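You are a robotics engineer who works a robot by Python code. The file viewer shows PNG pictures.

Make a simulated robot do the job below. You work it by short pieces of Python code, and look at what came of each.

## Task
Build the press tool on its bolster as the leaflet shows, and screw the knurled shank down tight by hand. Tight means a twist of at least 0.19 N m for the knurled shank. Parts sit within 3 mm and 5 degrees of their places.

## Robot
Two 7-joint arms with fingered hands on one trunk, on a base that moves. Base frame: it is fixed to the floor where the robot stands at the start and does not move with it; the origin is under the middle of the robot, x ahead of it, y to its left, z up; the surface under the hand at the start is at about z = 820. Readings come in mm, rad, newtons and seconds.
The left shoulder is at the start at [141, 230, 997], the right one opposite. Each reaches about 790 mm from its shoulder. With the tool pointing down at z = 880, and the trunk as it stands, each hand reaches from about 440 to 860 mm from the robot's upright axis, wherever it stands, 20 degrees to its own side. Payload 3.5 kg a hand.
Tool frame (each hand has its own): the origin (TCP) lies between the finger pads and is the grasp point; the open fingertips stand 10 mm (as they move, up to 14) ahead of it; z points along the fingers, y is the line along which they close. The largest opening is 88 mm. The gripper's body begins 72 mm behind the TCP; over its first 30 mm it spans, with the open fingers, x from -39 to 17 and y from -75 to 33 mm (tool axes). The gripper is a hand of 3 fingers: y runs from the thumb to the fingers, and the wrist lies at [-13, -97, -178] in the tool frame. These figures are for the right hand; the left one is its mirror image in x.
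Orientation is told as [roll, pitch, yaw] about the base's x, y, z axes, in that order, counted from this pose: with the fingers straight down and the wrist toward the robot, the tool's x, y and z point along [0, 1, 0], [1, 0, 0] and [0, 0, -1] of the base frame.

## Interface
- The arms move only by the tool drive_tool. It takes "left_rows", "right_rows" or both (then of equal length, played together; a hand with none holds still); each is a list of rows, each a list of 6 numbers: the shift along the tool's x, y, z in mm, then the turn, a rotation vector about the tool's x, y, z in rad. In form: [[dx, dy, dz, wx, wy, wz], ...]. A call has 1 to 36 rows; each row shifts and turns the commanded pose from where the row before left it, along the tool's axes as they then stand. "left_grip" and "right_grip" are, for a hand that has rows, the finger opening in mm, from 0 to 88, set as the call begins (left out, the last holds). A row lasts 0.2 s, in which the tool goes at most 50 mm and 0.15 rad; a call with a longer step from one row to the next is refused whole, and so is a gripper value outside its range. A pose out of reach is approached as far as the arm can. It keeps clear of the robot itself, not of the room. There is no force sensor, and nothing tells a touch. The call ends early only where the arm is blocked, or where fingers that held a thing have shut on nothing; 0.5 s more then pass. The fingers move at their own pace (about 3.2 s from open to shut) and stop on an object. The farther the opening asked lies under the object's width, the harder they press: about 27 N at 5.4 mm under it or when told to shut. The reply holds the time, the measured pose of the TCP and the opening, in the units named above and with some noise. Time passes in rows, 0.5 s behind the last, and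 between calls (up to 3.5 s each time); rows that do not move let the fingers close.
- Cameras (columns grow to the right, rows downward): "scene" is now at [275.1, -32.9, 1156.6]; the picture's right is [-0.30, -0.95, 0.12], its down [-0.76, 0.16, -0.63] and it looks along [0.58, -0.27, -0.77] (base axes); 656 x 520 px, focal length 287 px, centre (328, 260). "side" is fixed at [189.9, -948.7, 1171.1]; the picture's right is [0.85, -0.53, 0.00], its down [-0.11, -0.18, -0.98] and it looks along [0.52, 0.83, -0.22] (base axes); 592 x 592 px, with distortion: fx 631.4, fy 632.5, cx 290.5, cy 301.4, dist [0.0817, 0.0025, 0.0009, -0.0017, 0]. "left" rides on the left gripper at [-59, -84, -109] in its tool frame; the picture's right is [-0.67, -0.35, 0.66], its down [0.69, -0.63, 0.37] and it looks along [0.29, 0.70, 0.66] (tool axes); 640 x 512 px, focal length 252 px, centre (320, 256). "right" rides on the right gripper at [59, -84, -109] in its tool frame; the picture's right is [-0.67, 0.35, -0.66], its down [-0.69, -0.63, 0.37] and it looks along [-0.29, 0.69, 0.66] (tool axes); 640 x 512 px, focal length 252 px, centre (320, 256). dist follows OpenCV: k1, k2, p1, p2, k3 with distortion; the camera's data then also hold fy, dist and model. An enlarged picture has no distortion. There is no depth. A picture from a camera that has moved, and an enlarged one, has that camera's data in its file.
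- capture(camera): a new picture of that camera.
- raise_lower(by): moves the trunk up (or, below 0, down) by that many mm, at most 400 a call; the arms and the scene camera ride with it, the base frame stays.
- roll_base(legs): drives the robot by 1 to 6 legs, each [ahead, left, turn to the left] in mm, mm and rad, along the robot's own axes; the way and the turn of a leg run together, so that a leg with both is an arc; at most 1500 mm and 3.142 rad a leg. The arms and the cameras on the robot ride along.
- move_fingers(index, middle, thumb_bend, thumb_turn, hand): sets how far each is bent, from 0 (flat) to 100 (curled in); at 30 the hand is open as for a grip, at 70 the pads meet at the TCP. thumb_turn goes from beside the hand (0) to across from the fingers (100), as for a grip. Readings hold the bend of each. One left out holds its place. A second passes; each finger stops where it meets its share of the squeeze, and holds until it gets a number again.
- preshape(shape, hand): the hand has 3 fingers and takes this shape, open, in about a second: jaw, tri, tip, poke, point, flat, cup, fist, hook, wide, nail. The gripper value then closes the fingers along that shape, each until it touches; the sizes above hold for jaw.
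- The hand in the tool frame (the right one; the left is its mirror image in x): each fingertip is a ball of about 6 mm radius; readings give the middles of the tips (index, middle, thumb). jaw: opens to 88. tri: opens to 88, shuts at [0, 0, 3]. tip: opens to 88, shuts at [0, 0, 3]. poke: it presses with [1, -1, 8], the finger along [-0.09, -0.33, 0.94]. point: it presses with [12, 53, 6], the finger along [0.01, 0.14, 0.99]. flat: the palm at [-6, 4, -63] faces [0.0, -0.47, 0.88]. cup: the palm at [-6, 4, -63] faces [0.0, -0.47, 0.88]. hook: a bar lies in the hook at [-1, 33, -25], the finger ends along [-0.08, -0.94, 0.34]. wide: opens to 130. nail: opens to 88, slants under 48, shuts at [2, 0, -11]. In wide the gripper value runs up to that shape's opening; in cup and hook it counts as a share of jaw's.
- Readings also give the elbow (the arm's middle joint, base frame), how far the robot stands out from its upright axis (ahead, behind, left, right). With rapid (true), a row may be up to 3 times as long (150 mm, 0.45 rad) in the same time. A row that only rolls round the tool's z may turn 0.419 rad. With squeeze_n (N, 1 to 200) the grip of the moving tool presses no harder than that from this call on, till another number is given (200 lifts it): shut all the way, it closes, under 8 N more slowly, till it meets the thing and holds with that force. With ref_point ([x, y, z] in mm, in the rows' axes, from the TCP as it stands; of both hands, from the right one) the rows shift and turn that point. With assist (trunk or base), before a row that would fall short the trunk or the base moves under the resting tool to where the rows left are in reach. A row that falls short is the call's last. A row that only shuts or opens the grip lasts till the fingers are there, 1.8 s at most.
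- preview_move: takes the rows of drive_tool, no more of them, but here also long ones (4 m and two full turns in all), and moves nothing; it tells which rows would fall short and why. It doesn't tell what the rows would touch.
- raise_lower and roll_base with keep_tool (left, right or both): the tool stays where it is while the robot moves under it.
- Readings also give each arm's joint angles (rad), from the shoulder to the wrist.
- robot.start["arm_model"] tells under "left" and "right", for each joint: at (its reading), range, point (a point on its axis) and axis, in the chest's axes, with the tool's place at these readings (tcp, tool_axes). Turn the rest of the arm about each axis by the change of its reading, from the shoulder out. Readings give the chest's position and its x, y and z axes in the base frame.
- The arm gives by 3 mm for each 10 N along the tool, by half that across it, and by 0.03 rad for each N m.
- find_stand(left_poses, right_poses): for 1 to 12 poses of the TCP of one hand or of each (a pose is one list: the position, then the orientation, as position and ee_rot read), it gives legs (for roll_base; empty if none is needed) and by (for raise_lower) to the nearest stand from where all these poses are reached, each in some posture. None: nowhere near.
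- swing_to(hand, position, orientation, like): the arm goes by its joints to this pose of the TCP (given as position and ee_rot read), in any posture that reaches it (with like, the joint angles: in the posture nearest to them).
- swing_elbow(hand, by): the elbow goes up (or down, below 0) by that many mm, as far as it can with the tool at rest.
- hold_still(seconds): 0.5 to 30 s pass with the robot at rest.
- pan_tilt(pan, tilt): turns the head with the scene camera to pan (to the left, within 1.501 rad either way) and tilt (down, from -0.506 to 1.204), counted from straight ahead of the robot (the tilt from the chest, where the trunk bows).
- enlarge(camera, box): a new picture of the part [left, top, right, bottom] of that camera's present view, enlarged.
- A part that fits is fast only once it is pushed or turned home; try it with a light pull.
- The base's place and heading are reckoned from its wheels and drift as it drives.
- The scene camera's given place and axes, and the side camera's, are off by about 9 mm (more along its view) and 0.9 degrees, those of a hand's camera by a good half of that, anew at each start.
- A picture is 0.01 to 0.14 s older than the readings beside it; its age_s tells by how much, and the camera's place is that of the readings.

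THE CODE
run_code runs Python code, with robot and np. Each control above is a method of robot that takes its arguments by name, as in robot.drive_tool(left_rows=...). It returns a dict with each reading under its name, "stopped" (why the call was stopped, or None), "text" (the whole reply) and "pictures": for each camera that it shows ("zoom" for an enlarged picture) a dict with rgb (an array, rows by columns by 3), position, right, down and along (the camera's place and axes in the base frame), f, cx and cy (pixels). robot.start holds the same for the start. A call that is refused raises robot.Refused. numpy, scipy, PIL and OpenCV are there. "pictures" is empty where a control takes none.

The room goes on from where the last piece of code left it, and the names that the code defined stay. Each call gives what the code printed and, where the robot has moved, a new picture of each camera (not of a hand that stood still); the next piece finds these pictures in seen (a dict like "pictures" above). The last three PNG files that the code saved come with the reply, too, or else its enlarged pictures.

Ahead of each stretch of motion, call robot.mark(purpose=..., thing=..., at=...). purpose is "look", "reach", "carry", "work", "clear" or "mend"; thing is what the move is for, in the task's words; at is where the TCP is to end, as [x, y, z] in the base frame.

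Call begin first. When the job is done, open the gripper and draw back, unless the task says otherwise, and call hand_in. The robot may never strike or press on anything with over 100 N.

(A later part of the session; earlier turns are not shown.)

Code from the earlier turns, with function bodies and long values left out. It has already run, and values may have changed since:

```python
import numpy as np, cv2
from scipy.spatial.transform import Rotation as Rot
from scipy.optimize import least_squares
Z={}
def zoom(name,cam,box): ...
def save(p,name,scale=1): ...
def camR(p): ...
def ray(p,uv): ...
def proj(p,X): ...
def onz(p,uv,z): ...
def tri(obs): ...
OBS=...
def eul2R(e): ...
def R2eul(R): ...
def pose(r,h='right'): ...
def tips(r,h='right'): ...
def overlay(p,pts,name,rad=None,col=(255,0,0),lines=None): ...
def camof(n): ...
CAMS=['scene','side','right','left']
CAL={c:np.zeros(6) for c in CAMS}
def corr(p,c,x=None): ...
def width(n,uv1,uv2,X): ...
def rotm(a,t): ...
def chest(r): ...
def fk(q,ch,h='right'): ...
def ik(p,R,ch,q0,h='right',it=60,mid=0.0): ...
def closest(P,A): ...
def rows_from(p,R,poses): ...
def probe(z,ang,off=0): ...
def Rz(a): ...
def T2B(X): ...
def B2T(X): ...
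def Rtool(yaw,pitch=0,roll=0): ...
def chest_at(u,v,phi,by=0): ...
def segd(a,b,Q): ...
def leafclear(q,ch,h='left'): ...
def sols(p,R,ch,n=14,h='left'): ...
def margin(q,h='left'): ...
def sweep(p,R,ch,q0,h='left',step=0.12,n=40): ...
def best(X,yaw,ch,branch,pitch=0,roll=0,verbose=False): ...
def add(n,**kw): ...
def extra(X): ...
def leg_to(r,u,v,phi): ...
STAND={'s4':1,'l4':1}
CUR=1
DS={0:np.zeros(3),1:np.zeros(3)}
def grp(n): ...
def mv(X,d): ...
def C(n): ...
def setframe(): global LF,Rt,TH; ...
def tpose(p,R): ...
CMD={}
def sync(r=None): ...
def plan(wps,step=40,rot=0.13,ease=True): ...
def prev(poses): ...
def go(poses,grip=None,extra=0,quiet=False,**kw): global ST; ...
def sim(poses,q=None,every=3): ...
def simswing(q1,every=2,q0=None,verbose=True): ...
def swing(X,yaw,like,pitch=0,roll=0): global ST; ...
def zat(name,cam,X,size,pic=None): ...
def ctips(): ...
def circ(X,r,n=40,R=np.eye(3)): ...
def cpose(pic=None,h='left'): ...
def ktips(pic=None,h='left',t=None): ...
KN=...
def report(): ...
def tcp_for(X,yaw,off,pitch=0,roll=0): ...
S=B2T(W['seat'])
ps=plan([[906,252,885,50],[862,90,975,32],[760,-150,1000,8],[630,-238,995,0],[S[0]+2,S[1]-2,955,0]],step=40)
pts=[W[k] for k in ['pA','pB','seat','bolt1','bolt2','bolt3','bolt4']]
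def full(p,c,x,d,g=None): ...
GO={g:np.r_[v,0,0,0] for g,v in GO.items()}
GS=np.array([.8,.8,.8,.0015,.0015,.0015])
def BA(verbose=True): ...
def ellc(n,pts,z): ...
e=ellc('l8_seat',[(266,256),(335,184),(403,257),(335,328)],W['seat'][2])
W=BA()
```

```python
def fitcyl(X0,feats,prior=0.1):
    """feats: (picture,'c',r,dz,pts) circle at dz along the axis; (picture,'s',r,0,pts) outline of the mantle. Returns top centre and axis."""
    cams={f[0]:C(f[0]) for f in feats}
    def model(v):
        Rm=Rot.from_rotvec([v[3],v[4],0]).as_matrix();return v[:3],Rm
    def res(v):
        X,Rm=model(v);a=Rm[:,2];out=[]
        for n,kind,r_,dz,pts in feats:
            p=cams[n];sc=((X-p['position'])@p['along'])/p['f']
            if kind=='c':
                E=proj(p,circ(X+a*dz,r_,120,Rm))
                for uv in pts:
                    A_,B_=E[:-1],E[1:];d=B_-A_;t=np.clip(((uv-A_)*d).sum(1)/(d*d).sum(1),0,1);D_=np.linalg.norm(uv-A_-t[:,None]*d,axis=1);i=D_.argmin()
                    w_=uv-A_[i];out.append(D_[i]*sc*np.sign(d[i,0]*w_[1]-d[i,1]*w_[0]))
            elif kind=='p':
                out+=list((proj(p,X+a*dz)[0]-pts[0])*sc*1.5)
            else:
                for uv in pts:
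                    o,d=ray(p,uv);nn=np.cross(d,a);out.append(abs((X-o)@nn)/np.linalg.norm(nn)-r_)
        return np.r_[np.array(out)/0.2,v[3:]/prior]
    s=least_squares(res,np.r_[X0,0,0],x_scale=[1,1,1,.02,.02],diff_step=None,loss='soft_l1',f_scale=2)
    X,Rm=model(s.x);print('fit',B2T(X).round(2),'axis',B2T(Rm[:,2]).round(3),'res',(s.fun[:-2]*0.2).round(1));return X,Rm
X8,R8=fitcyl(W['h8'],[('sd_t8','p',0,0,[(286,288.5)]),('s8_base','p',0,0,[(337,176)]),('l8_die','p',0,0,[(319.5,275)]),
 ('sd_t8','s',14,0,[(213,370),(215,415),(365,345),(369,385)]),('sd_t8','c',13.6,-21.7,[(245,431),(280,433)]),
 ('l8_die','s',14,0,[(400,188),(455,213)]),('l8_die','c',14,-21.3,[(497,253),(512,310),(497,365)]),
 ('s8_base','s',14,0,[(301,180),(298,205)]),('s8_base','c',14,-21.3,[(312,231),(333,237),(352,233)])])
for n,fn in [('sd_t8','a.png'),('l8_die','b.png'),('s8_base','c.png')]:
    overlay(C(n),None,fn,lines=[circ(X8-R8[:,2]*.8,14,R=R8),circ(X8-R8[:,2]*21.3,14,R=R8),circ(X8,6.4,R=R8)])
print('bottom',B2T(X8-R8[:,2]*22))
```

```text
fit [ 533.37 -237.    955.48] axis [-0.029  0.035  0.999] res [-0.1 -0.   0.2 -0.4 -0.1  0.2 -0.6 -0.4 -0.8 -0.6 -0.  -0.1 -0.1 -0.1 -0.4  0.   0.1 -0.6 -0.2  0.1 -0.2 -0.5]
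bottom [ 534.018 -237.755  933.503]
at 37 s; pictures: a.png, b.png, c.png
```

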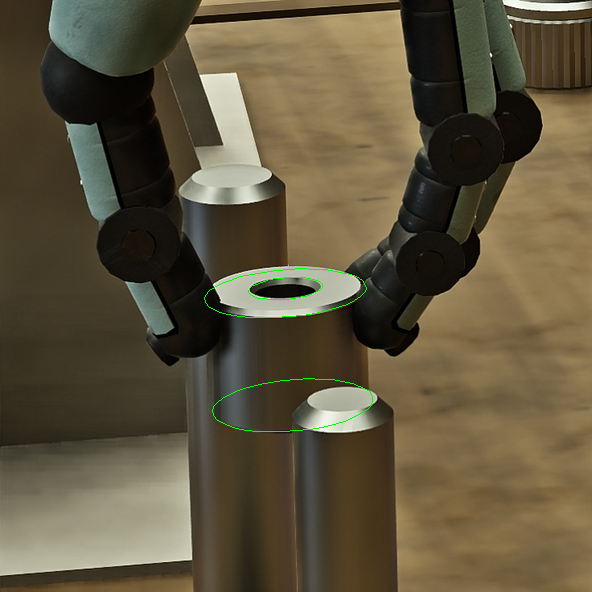

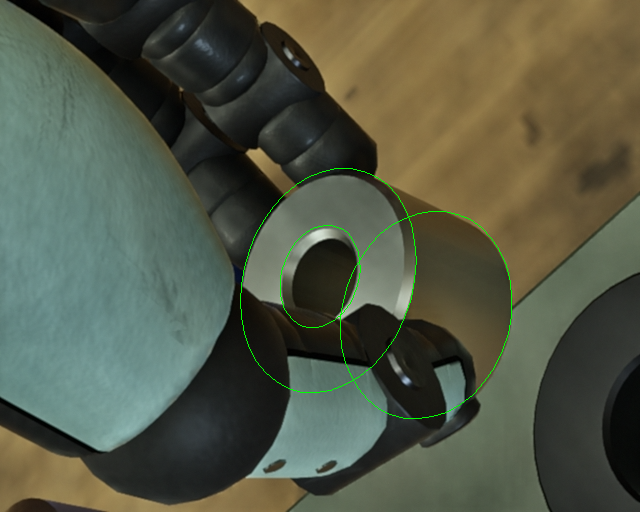

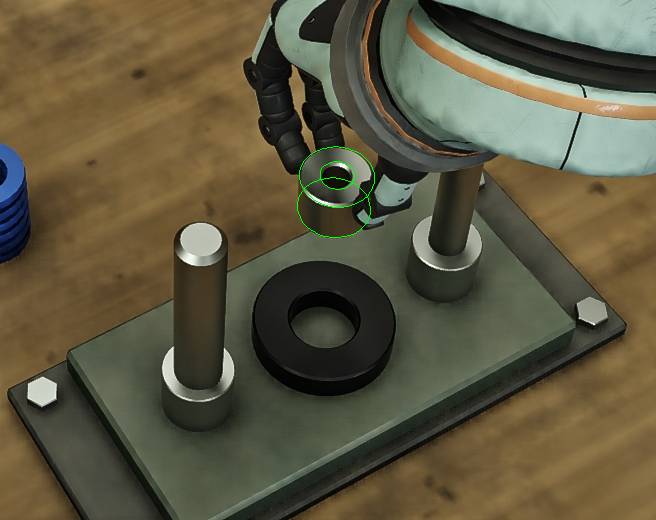

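```python
HELD={}
def hold(X,Rm):
    HELD['p']=CMD['R'].T@(X-CMD['p']);HELD['R']=CMD['R'].T@Rm
def place(Xt,dyaw=0):
    """waypoint that brings the held frame, upright and turned by dyaw, to bench point Xt"""
    R=Rz(np.radians(dyaw))@HELD['R'].T;return tpose(T2B(Xt)-R@HELD['p'],R)
hold(X8-R8[:,2]*22,R8);S=B2T(W['seat'])
g=place(S+[0,0,4]);print(g)
go(plan([g],step=14))
zat('s9_base','scene',W['seat']+[0,0,40],110);zat('sd_t9','side',W['seat']+[0,0,15],100);zat('l9_die','left',W['seat']+[0,0,10],150)
def showheld(names,r_,h_,ex=()):
    X=CMD['p']+CMD['R']@HELD['p'];Rm=CMD['R']@HELD['R']
    for n,fn in zip(names,['a.png','b.png','c.png']): overlay(C(n),None,fn,lines=[circ(X,r_,R=Rm),circ(X+Rm[:,2]*h_,r_,R=Rm)]+list(ex))
showheld(['s9_base','sd_t9','l9_die'],13.3,21.7,[circ(W['seat'],29.3)])
```

```text
[ 534.038 -241.457  883.08     0.029    1.677    1.979]
t 39.0 stopped None
 read [ 534.04 -241.72  881.8    -0.15    1.43    2.29]
 cam  [ 534.41 -242.23  882.69   -0.11    1.59    2.25]
 cmd  [ 534.04 -241.46  883.08    0.03    1.68    1.98]
 gap 20.6 tips [[-5.0, 14.3, 3.5], [8.9, 15.3, 2.9], [-1.3, -19.1, 1.3]] bend [62.0, 62.0, 58.0, 100.0]
 q [1.031, 1.267, -1.686, 2.046, -2.833, 1.862, -0.951] elbow [ 637. -119. 1241.] leaf 98
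at 39 s; pictures: scene, left, side, a.png, b.png, c.png
```

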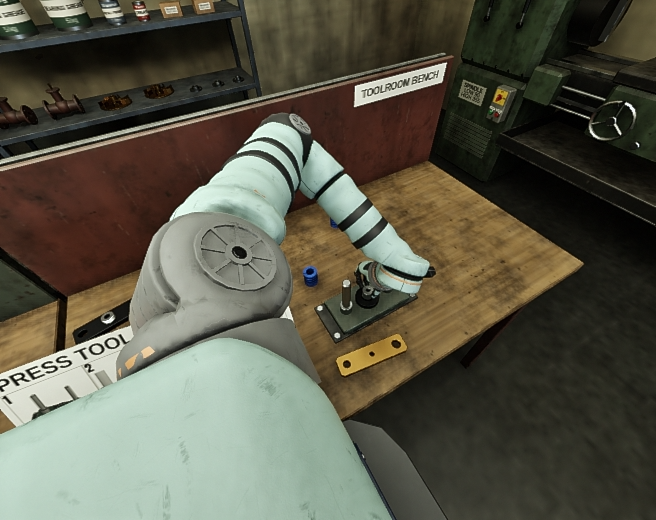

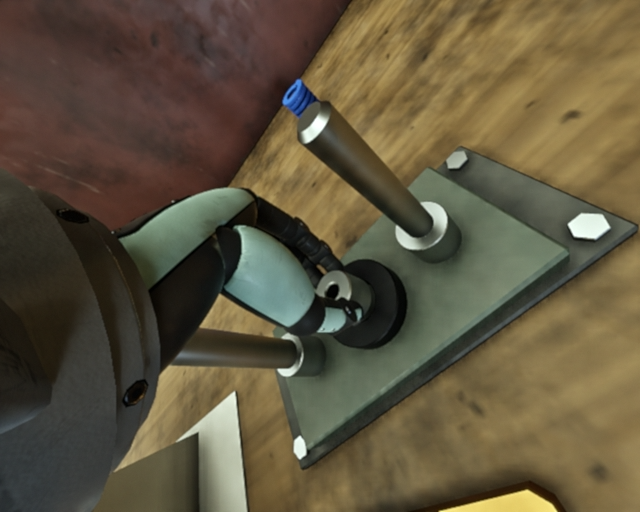

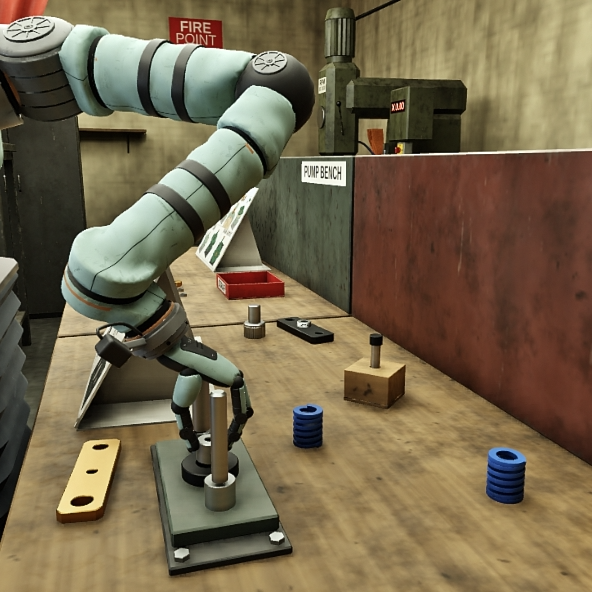

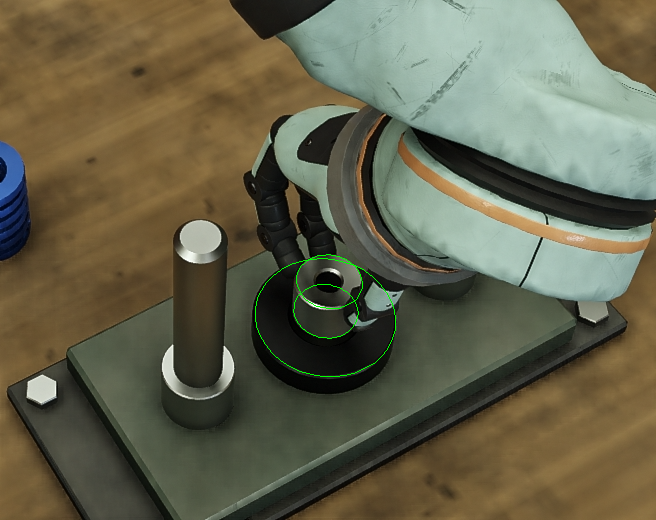

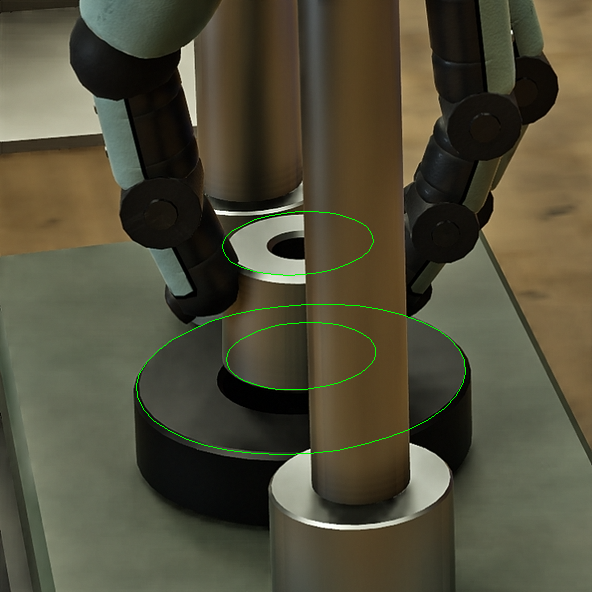

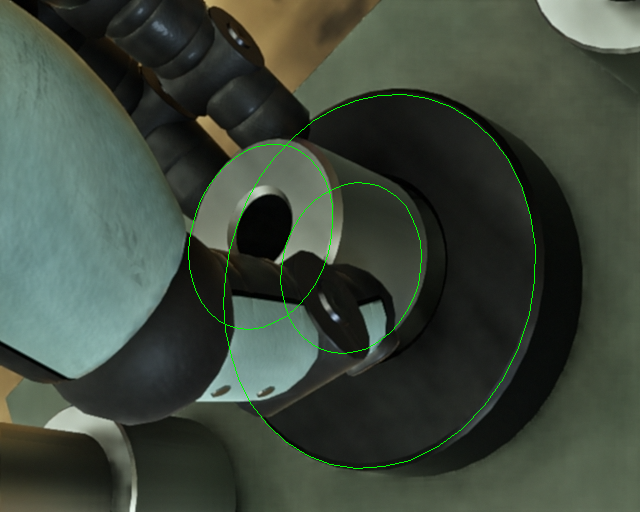

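```python
go(plan([place(S+[0.3,0,1]),place(S+[0.3,0,-10])],step=4))
zat('s10_base','scene',W['seat']+[0,0,40],110);zat('sd_t10','side',W['seat']+[0,0,15],100);zat('l10_die','left',W['seat']+[0,0,10],150)
showheld(['s10_base','sd_t10','l10_die'],13.3,21.7,[circ(W['seat'],29.3)])
```

```text
t 40.7 stopped None
 read [ 533.77 -241.48  869.2    -0.04    1.55    2.06]
 cam  [ 534.09 -240.56  869.24   -0.18    1.51    2.28]
 cmd  [ 534.34 -241.46  869.08    0.03    1.68    1.98]
 gap 20.6 tips [[-5.0, 14.3, 3.5], [8.9, 15.3, 2.9], [0.0, -18.5, 1.6]] bend [63.0, 62.0, 58.0, 100.0]
 q [1.054, 1.234, -1.752, 2.011, -2.81, 1.803, -0.895] elbow [ 629. -124. 1240.] leaf 98
at 41 s; pictures: scene, left, side, a.png, b.png, c.png
```

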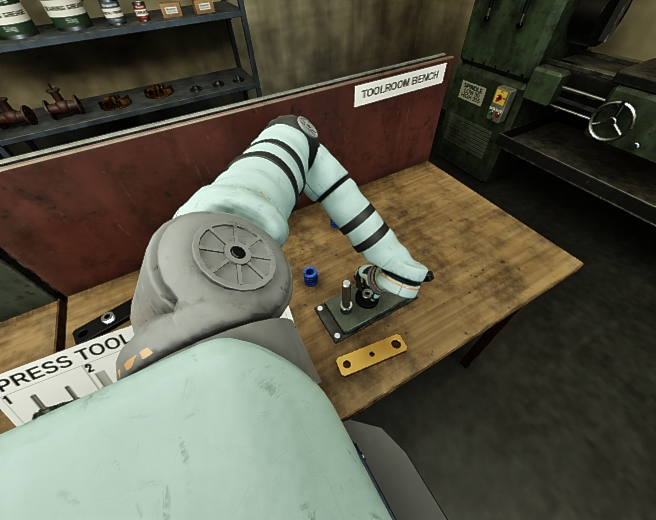

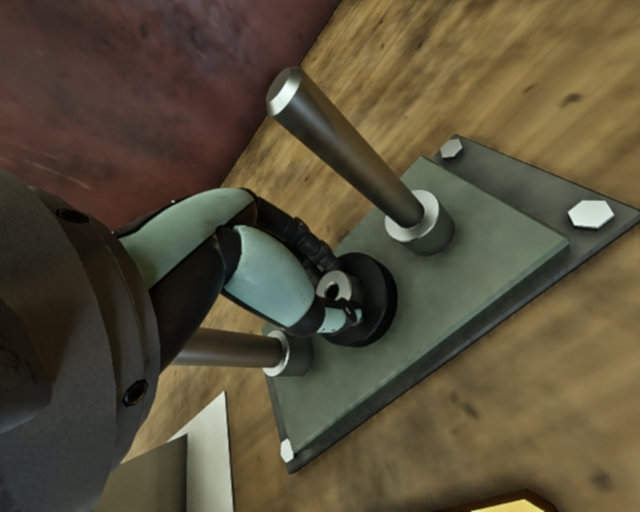

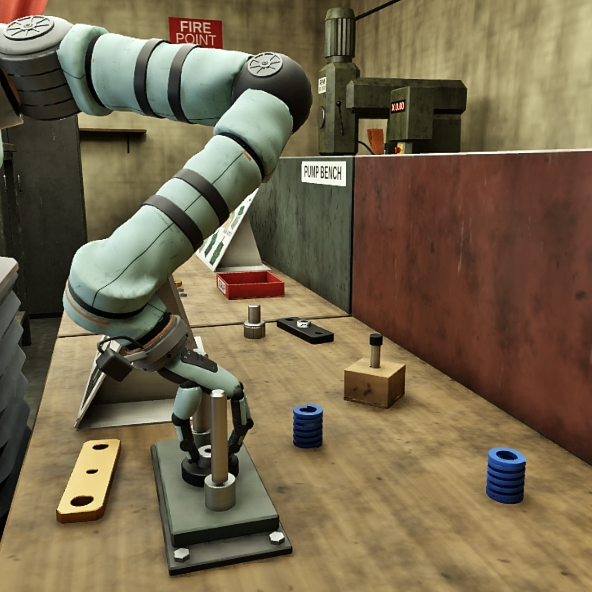

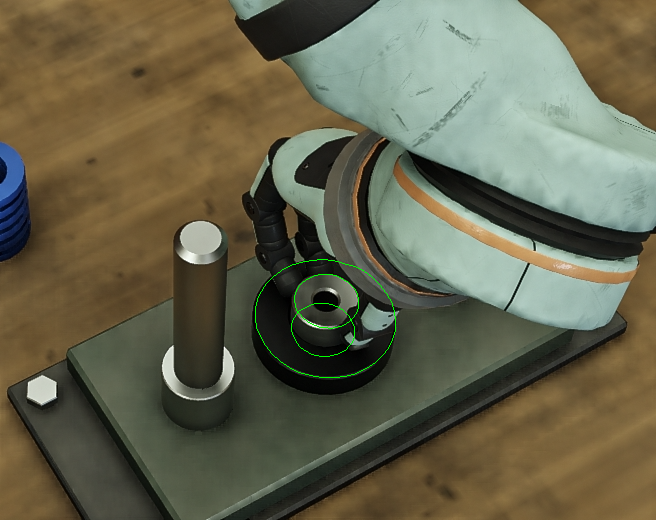

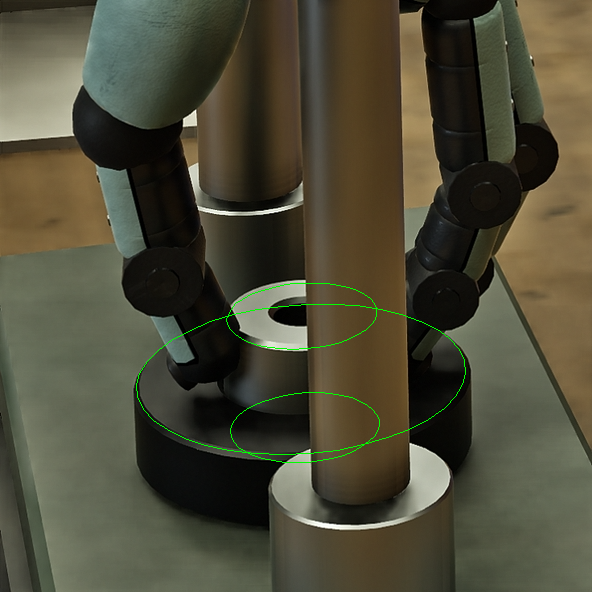

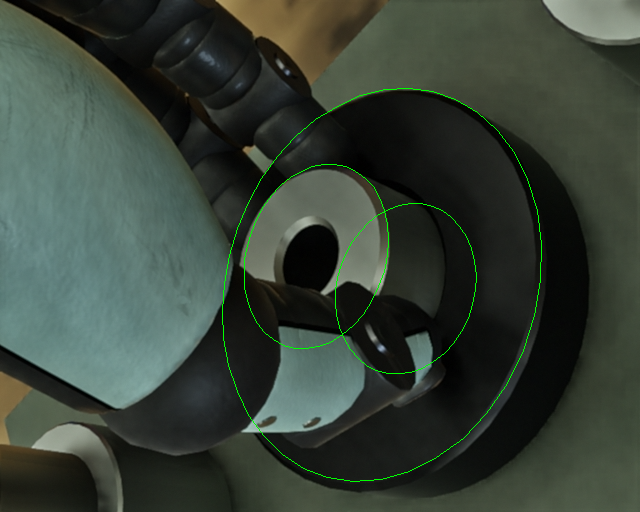

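```python
robot.mark(purpose='clear',thing='die button',at=list(map(float,CMD['p']+[0,0,20])))
go([],grip=36,extra=1)
zat('sd_t11','side',W['seat']+[0,0,15],100);zat('l11_die','left',W['seat']+[0,0,10],150)
L=[circ(W['seat']+[0,0,8],13.3),circ(W['seat']-[0,0,14],30),circ(W['pB']*[1,1,0]+[0,0,868],15)]
overlay(C('sd_t11'),None,'a.png',lines=L);overlay(C('l11_die'),None,'b.png',lines=L)
M=B2T((W['stS']+W['stM']+W['stL'])/3);d=B2T(W['stS']-W['stL']);ys=np.degrees(np.arctan2(d[1],d[0]))-90;print(M,ys)
g=tcp_for([M[0],M[1],830.7],ys,[0,-1,0],pitch=1)
ps=plan([[530,-241,890,0],[465,-232,892,-3],[g[0]+4,g[1]-5,868,ys,1],[g[0],g[1],850,ys,1]],step=25)
ps2=ps+[(T2B(g[:3]),Rtool(*g[3:]))]
print(prev(ps2));q=sim(ps2)
```

```text
t 41.9 stopped None
 read [ 533.7  -241.6   869.5    -0.09    1.55    2.06]
 cam  [ 534.   -240.7   869.51   -0.19    1.52    2.27]
 cmd  [ 534.34 -241.46  869.08    0.03    1.68    1.98]
 gap 35.3 tips [[-4.9, 23.0, 3.4], [8.8, 23.7, 3.4], [-0.8, -25.0, 1.9]] bend [54.0, 54.0, 55.0, 100.0]
 q [1.056, 1.234, -1.752, 2.011, -2.81, 1.803, -0.897] elbow [ 629. -124. 1240.] leaf 99
[ 412.032 -171.407  832.147] -7.786546176014966
every row is in reach
0 [ 534. -241.  877.    0.] [ 1.11  1.23 -1.78  2.04 -2.8   1.83 -0.88] err 0.000 leaf 106
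3 [ 482. -236.  892.   -2.] [ 1.24  1.11 -1.89  2.13 -2.79  1.93 -0.76] err 0.000 leaf 126
6 [ 430. -196.  881.   -7.] [ 1.3   0.93 -2.02  2.23 -2.81  1.95 -0.55] err 0.000 leaf 133
9 [ 413. -172.  850.   -8.] [ 1.29  0.78 -2.13  2.19 -2.8   1.87 -0.37] err 0.000 leaf 132
10 [ 413. -172.  831.   -8.] [ 1.27  0.74 -2.16  2.13 -2.8   1.82 -0.34] err 0.000 leaf 128
at 42 s; pictures: scene, left, side, a.png, b.png
```

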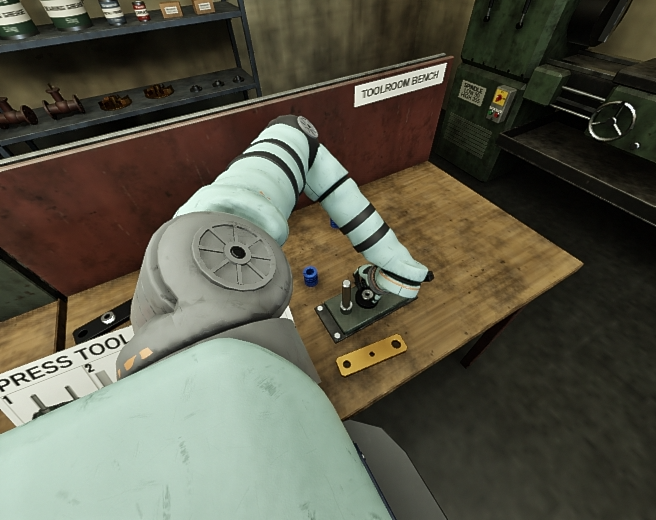

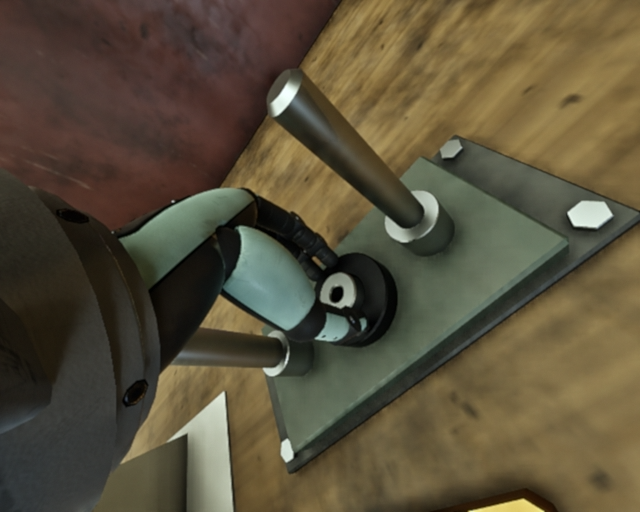

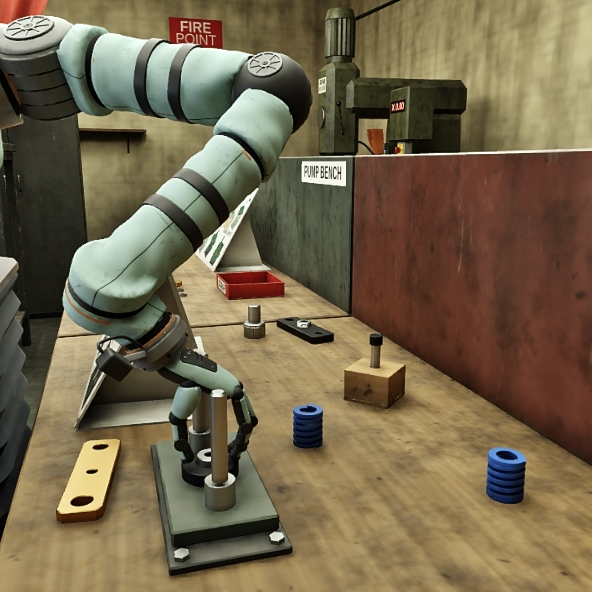

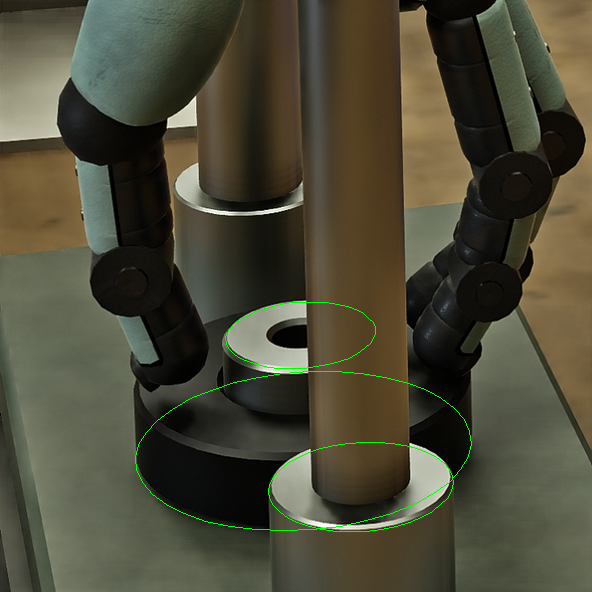

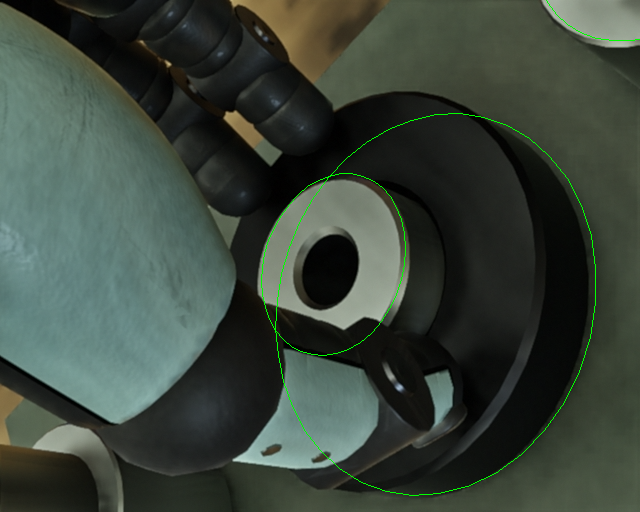

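```python
robot.mark(purpose='reach',thing='stripper plate',at=list(map(float,T2B(g[:3]))))
go(plan([[530,-241,890,0],[465,-232,892,-3],[g[0]+4,g[1]-5,868,ys,1],[g[0],g[1],848,ys,1],g],step=20),grip=62)
zat('sd_t12','side',W['stM']+[0,0,10],110);zat('l12_st','left',W['stM'],330);zat('s12_st','scene',W['stM'],110)
T=ctips()
overlay(C('sd_t12'),T,'a.png',6);overlay(C('l12_st'),[W[k] for k in['stS','stM','stL']],'b.png');overlay(C('s12_st'),T,'c.png',6)
```

```text
t 45.1 stopped None
 read [ 412.78 -171.16  831.2    -8.06    1.09    0.17]
 cam  [ 412.69 -170.51  831.45   -7.99    1.1     0.23]
 cmd  [ 413.02 -171.54  830.68   -7.79    1.     -0.  ]
 gap 60.4 tips [[-4.2, 36.5, 2.5], [8.8, 36.9, 3.9], [-0.6, -36.5, 1.7]] bend [42.0, 42.0, 43.0, 99.0]
 q [1.237, 0.763, -2.15, 2.131, -2.838, 1.833, -0.358] elbow [ 525. -215. 1206.] leaf 122
at 45 s; pictures: scene, left, side, a.png, b.png, c.png
```

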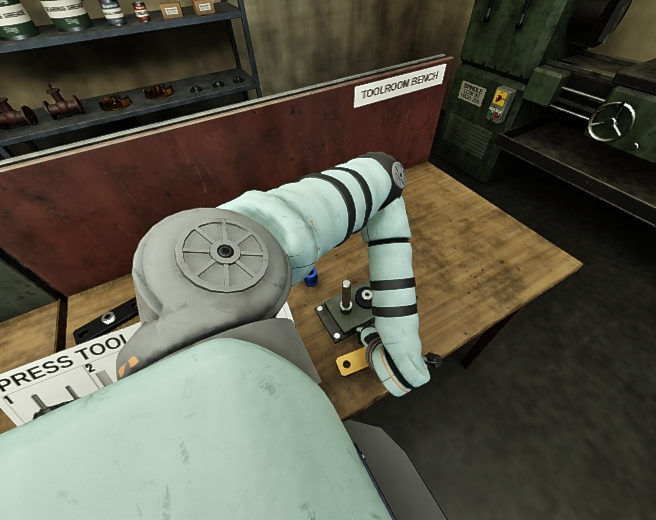

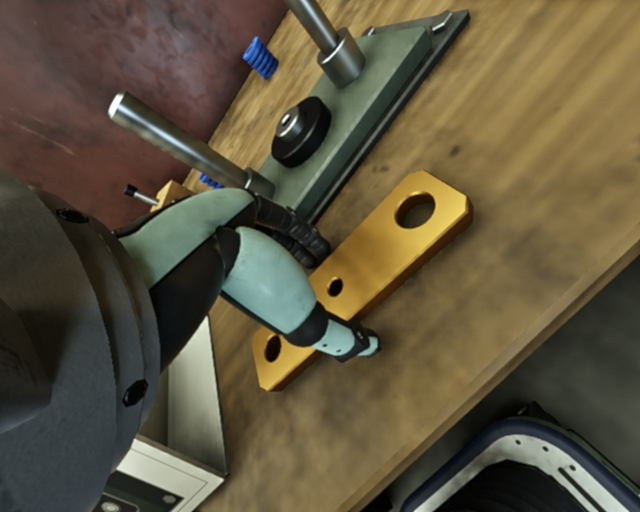

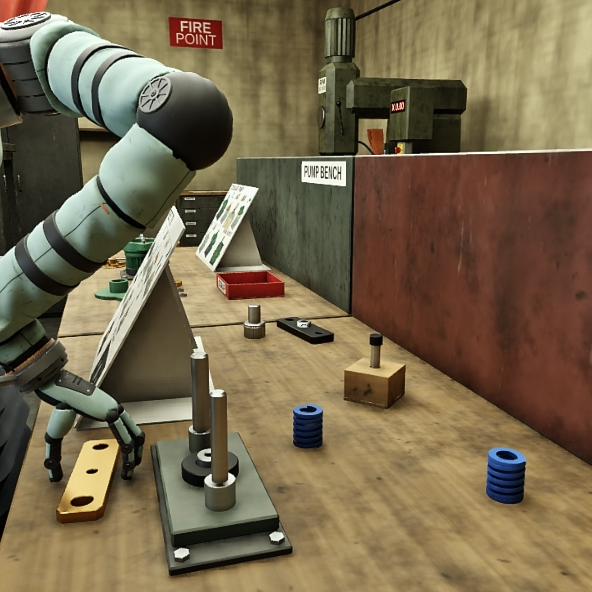

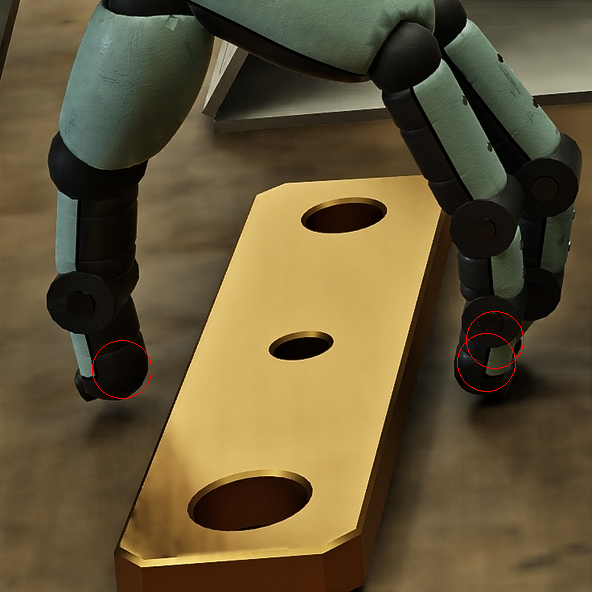

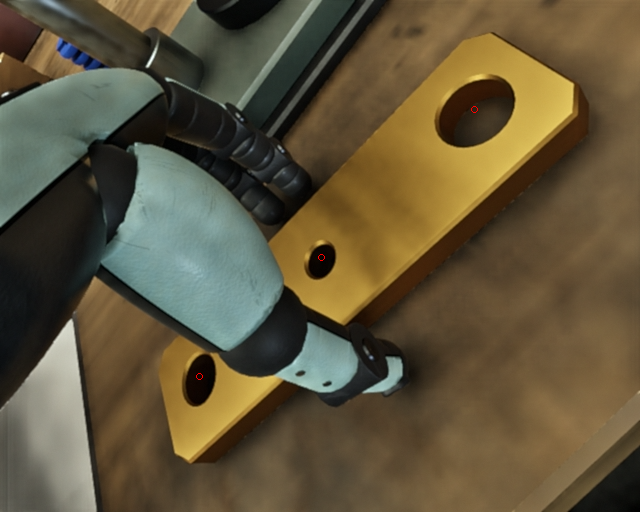

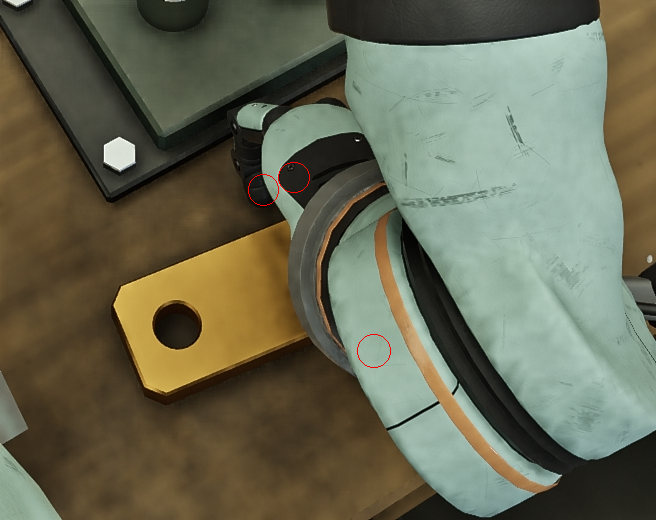

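```python
g2=list(g);g2[2]-=0.9
go(plan([g2]),grip=0,extra=4,squeeze_n=25,quiet=True)
go([],extra=2)
zat('sd_t13','side',W['stM']+[0,0,10],110);zat('l13_st','left',W['stM'],330)
wp=[[412,-176,865,-8,1],[412,-205,960,-14],[440,-250,1000,-60],[490,-255,1000,-130],[S[0],S[1],985,-180]]
ps=plan(wp,step=30,rot=0.13)
ps2=ps+[(ps[-1][0]-[0,0,105],ps[-1][1])]
print(len(ps),prev(ps2[::2]+ps2[-1:]));q=sim(ps2)
```

```text
t 48.4 stopped None
 read [ 413.06 -169.85  831.2    -7.94    1.09    0.17]
 cam  [ 412.94 -170.41  831.15   -7.98    1.13    0.28]
 cmd  [ 413.02 -171.54  829.78   -7.79    1.     -0.  ]
 gap 33.0 tips [[-4.9, 23.9, 2.6], [9.3, 23.4, 2.8], [-0.7, -26.3, 2.7]] bend [54.0, 54.0, 55.0, 100.0]
 q [1.236, 0.763, -2.152, 2.129, -2.84, 1.831, -0.358] elbow [ 524. -215. 1207.] leaf 122
29 left hand would fall short: row 6, 7, 8, 9, 10, 11, 12, 13, 14, 15, 16 (row 6: joint 3, 4, 5 at its end (1 is at the shoulder); short by 6.0 mm and 0.105 rad; another posture of the arm reaches the last pose; with assist the robot looks for a place from which the rows are in reach)
0 [ 413. -172.  840.   -8.] [ 1.29  0.75 -2.16  2.15 -2.79  1.83 -0.34] err 0.000 leaf 132
3 [ 412. -188.  917.  -10.] [ 1.54  0.83 -2.18  2.33 -2.63  1.82 -0.37] err 0.000 leaf 171
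6 [ 417. -223.  980.  -25.] [ 1.81  0.93 -2.27  2.44 -2.61  1.73 -0.59] err 0.000 leaf 177
9 [ 431. -244.  997.  -47.] [ 1.92  1.07 -2.43  2.5  -2.85  1.56 -0.84] err 0.012 leaf 169
12 [ 446. -251. 1000.  -69.] [ 1.98  1.29 -2.56  2.5  -2.85  1.31 -1.11] err 0.254 leaf 142
15 [ 461. -253. 1000.  -91.] [ 1.35  1.73 -1.89  2.5  -2.85  0.98 -1.82] err 0.141 leaf 104
18 [ 477. -255. 1000. -113.] [ 1.22  1.84 -1.76  2.37 -2.53  0.49 -2.36] err 0.000 leaf 106
21 [ 494. -255. 1000. -136.] [ 1.08  1.84 -1.58  2.16 -1.34  0.42 -2.99] err 0.816 leaf 136
24 [ 513. -249.  994. -158.] [ 0.1   1.42 -0.23  1.84 -1.56  1.25 -2.99] err 1.534 leaf 98
27 [ 530. -240.  986. -178.] [ 0.37  1.35 -0.48  1.57 -1.57  1.55 -2.99] err 2.076 leaf 92
29 [ 533. -239.  880. -180.] [ 0.44  1.16 -0.7   1.26 -1.58  1.46 -2.99] err 2.321 leaf 53
at 48 s; pictures: scene, left, side, 190_zoom.png, 192_zoom.png
```

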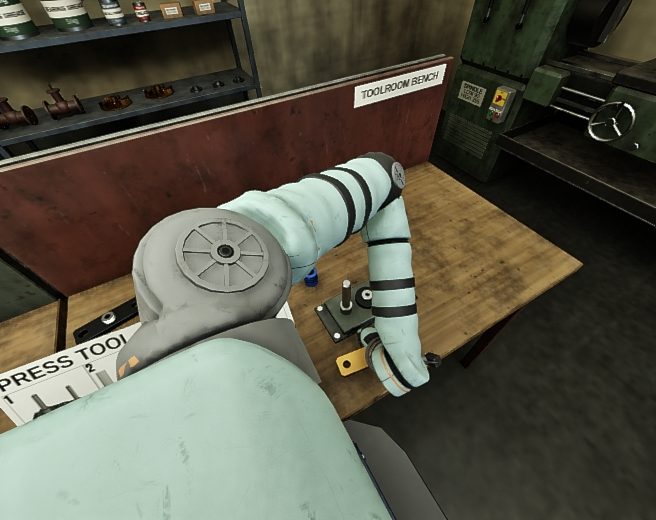

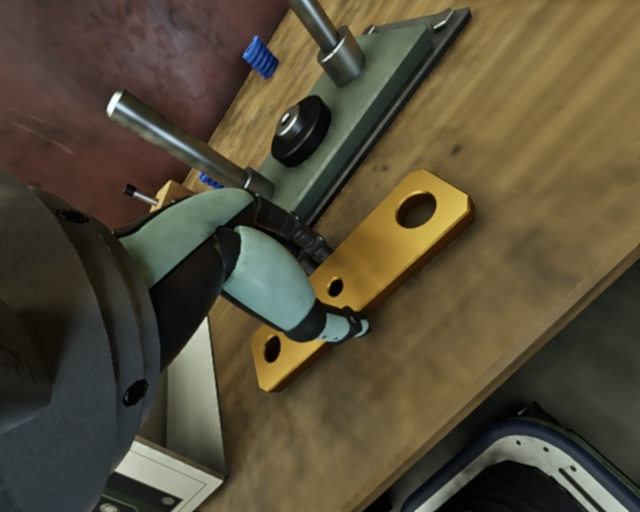

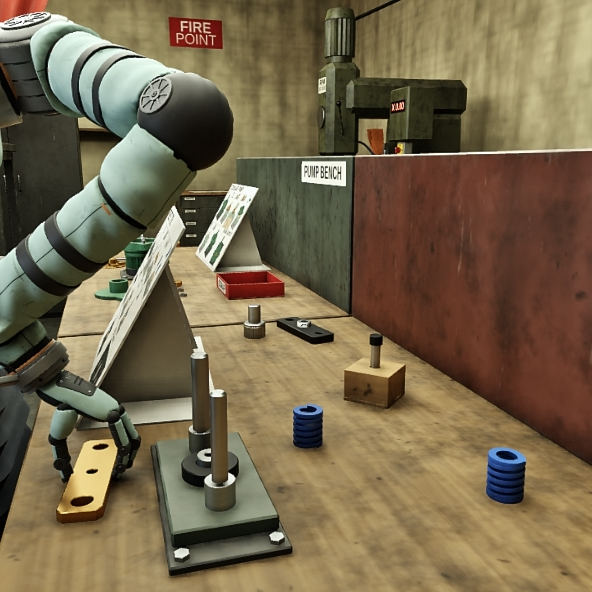

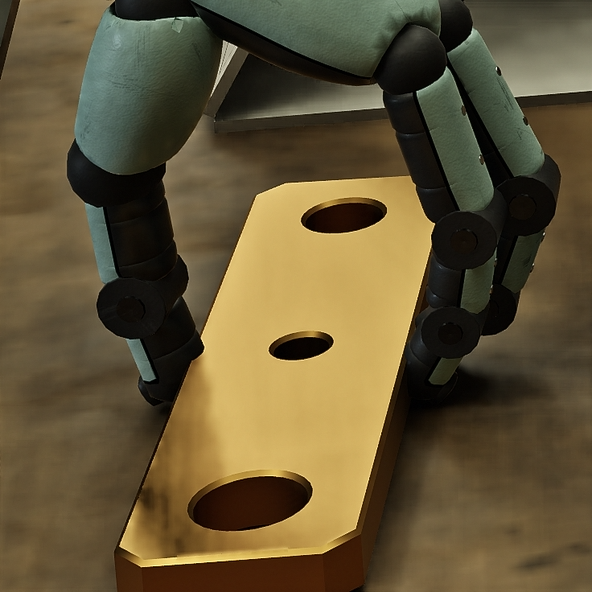

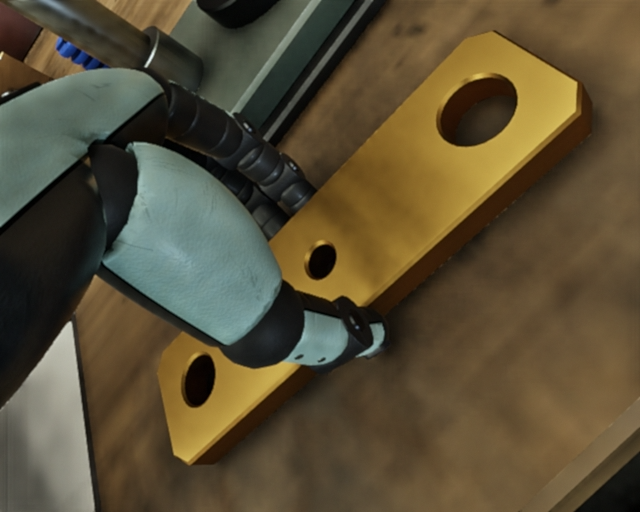

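```python
wp=[[412,-174,860,-7,1],[412,-195,940,15],[430,-222,990,65],[485,-236,995,130],[S[0],S[1],980,180]]
ps=plan(wp,step=25,rot=0.13)
ps2=ps+[(ps[-1][0]-[0,0,100],ps[-1][1])]
print(len(ps),prev(ps2));q=sim(ps2)
```

```text
30 every row is in reach
0 [ 413. -172.  838.   -8.] [ 1.28  0.75 -2.16  2.15 -2.79  1.83 -0.34] err 0.000 leaf 131
3 [ 412. -182.  901.    0.] [ 1.46  0.83 -2.12  2.26 -2.56  1.83 -0.29] err 0.000 leaf 160
6 [ 413. -200.  951.   22.] [ 1.55  0.94 -1.99  2.19 -2.23  1.86 -0.24] err 0.000 leaf 173
9 [ 420. -213.  978.   43.] [ 1.56  1.04 -1.91  2.08 -2.    1.88 -0.15] err 0.000 leaf 174
12 [ 430. -222.  990.   65.] [ 1.52  1.13 -1.83  1.97 -1.83  1.88 -0.02] err 0.000 leaf 169
15 [ 445. -228.  993.   87.] [ 1.44  1.23 -1.75  1.88 -1.69  1.84  0.14] err 0.000 leaf 161
18 [ 464. -233.  994.  108.] [ 1.34  1.34 -1.66  1.82 -1.55  1.77  0.34] err 0.000 leaf 155
21 [ 485. -236.  995.  130.] [ 1.22  1.46 -1.56  1.79 -1.4   1.64  0.55] err 0.000 leaf 152
24 [ 505. -238.  992.  151.] [ 1.09  1.57 -1.48  1.79 -1.24  1.44  0.79] err 0.000 leaf 151
27 [ 525. -238.  983.  173.] [ 0.94  1.68 -1.41  1.81 -1.07  1.19  1.03] err 0.000 leaf 144
30 [ 533. -239.  880. -180.] [ 0.75  1.5  -1.43  1.63 -0.97  0.95  1.01] err 0.000 leaf 122
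at 48 s; pictures: scene, side
```

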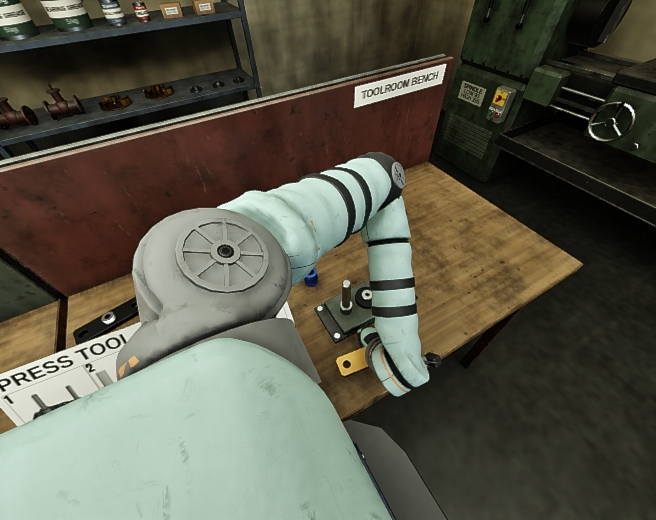

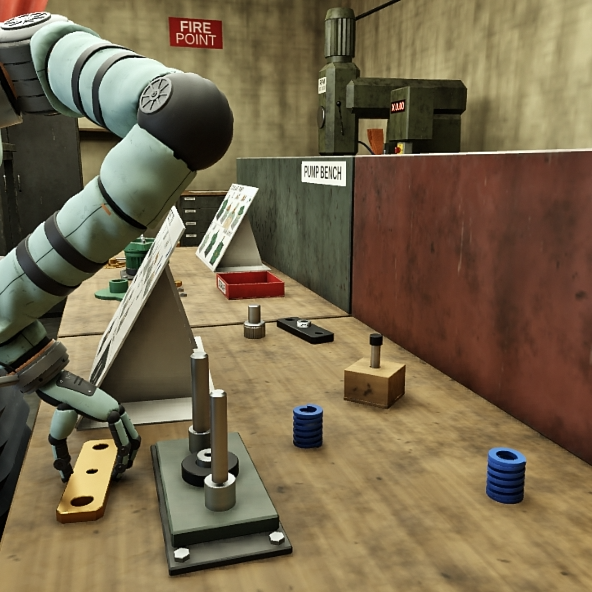

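```python
robot.mark(purpose='carry',thing='stripper plate',at=list(map(float,W['seat']+[0,0,22])))
go(plan([[412.5,-173,860,-7,1]],step=9))
zat('sd_t14','side',CMD['p'],120);zat('l14_st','left',CMD['p'],330)
```

```text
t 49.9 stopped None
 read [ 412.7  -174.07  858.8    -7.08    1.2     0.23]
 cam  [ 413.24 -173.93  859.37   -6.99    1.38    0.25]
 cmd  [ 412.5 -173.   860.    -7.     1.     0. ]
 gap 32.9 tips [[-4.9, 23.9, 2.6], [9.3, 23.4, 2.8], [-0.7, -26.3, 2.7]] bend [54.0, 54.0, 55.0, 100.0]
 q [1.302, 0.808, -2.138, 2.213, -2.798, 1.862, -0.363] elbow [ 526. -213. 1228.] leaf 133
at 50 s; pictures: scene, left, side, 200_zoom.png, 202_zoom.png
```

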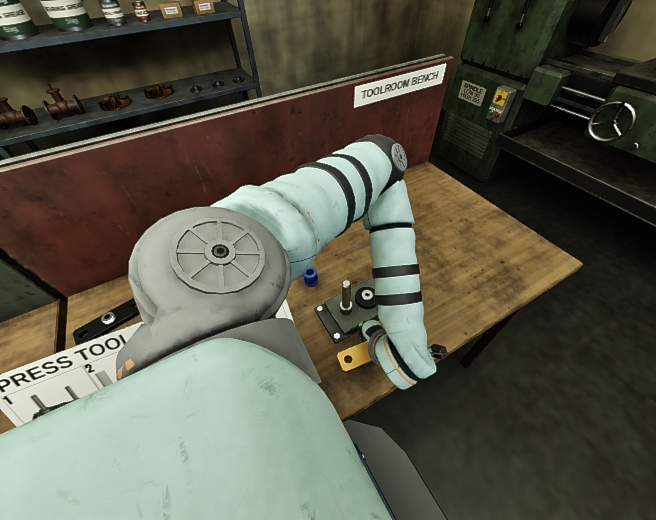

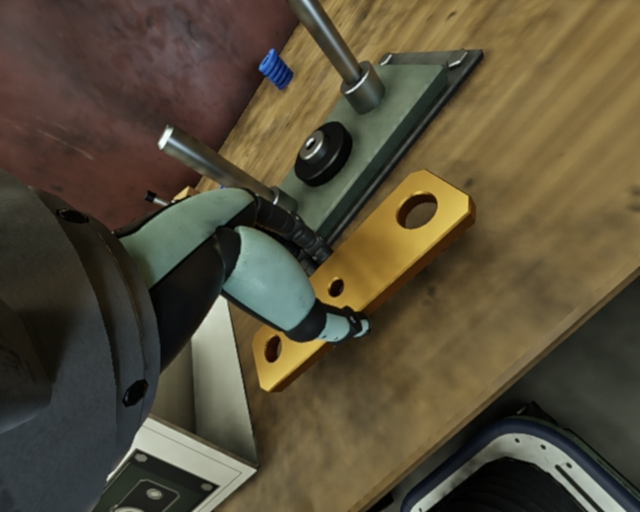

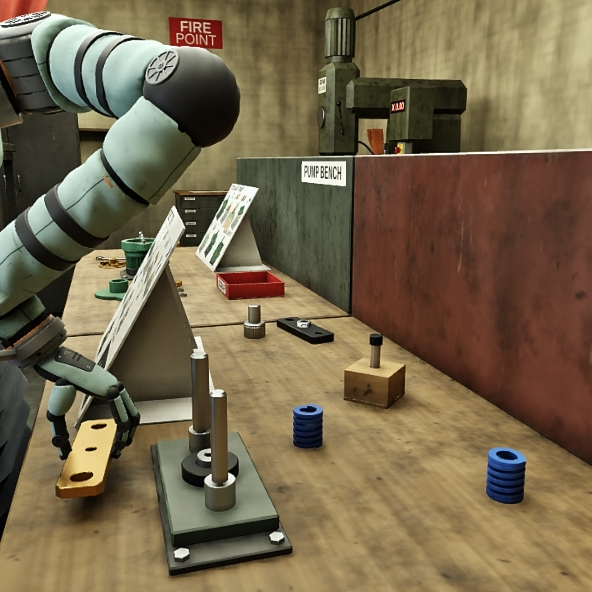

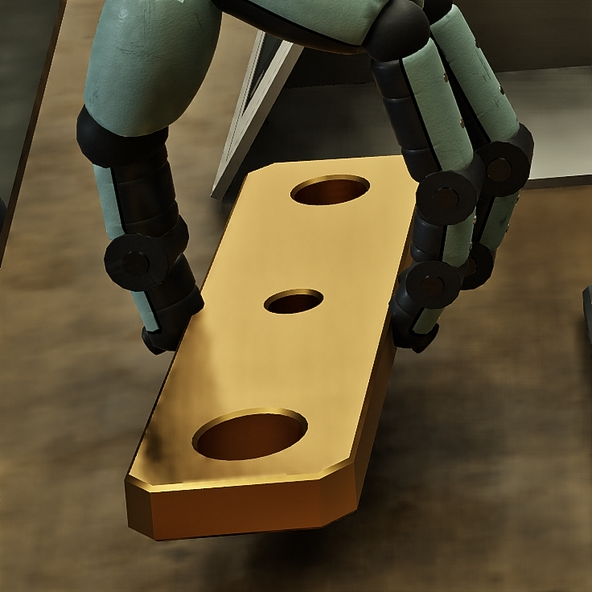

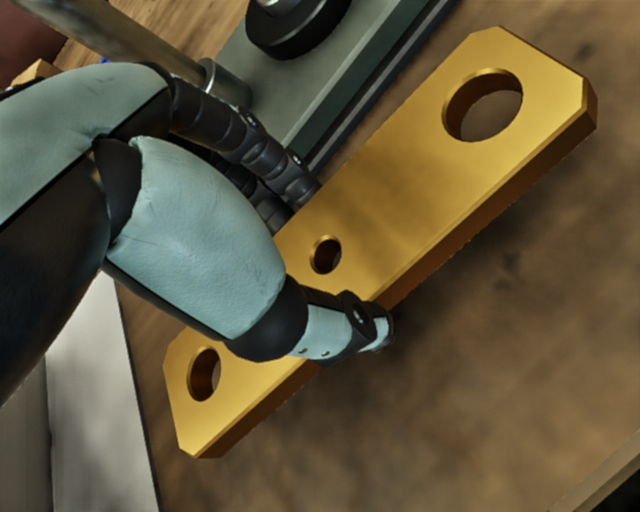

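```python
wp=[[412,-195,940,15,1],[430,-222,990,65,1],[485,-236,995,130,1],[S[0]-1,S[1],977,180,1]]
ps=plan(wp,step=25,rot=0.13);print(len(ps),prev(ps))
go(ps)
zat('sd_t15','side',CMD['p']-[0,10,10],120);zat('l15_st','left',CMD['p'],330);zat('s15_st','scene',W['seat']+[0,0,70],130)
```

```text
28 every row is in reach
t 56.4 stopped None
 read [ 530.43 -237.69  977.3   179.99    0.92   -0.11]
 cam  [ 532.38 -238.64  976.2   179.97    0.89   -0.  ]
 cmd  [ 531.6  -238.52  977.   -180.      1.      0.  ]
 gap 32.5 tips [[-4.9, 23.9, 2.6], [9.0, 24.4, 3.4], [-0.7, -26.3, 2.7]] bend [54.0, 53.0, 55.0, 100.0]
 q [0.653, 1.689, -1.112, 1.847, -1.107, 1.107, 1.192] elbow [ 679.  -11. 1306.] leaf 128
at 56 s; pictures: scene, left, side, 208_zoom.png, 210_zoom.png, 212_zoom.png
```

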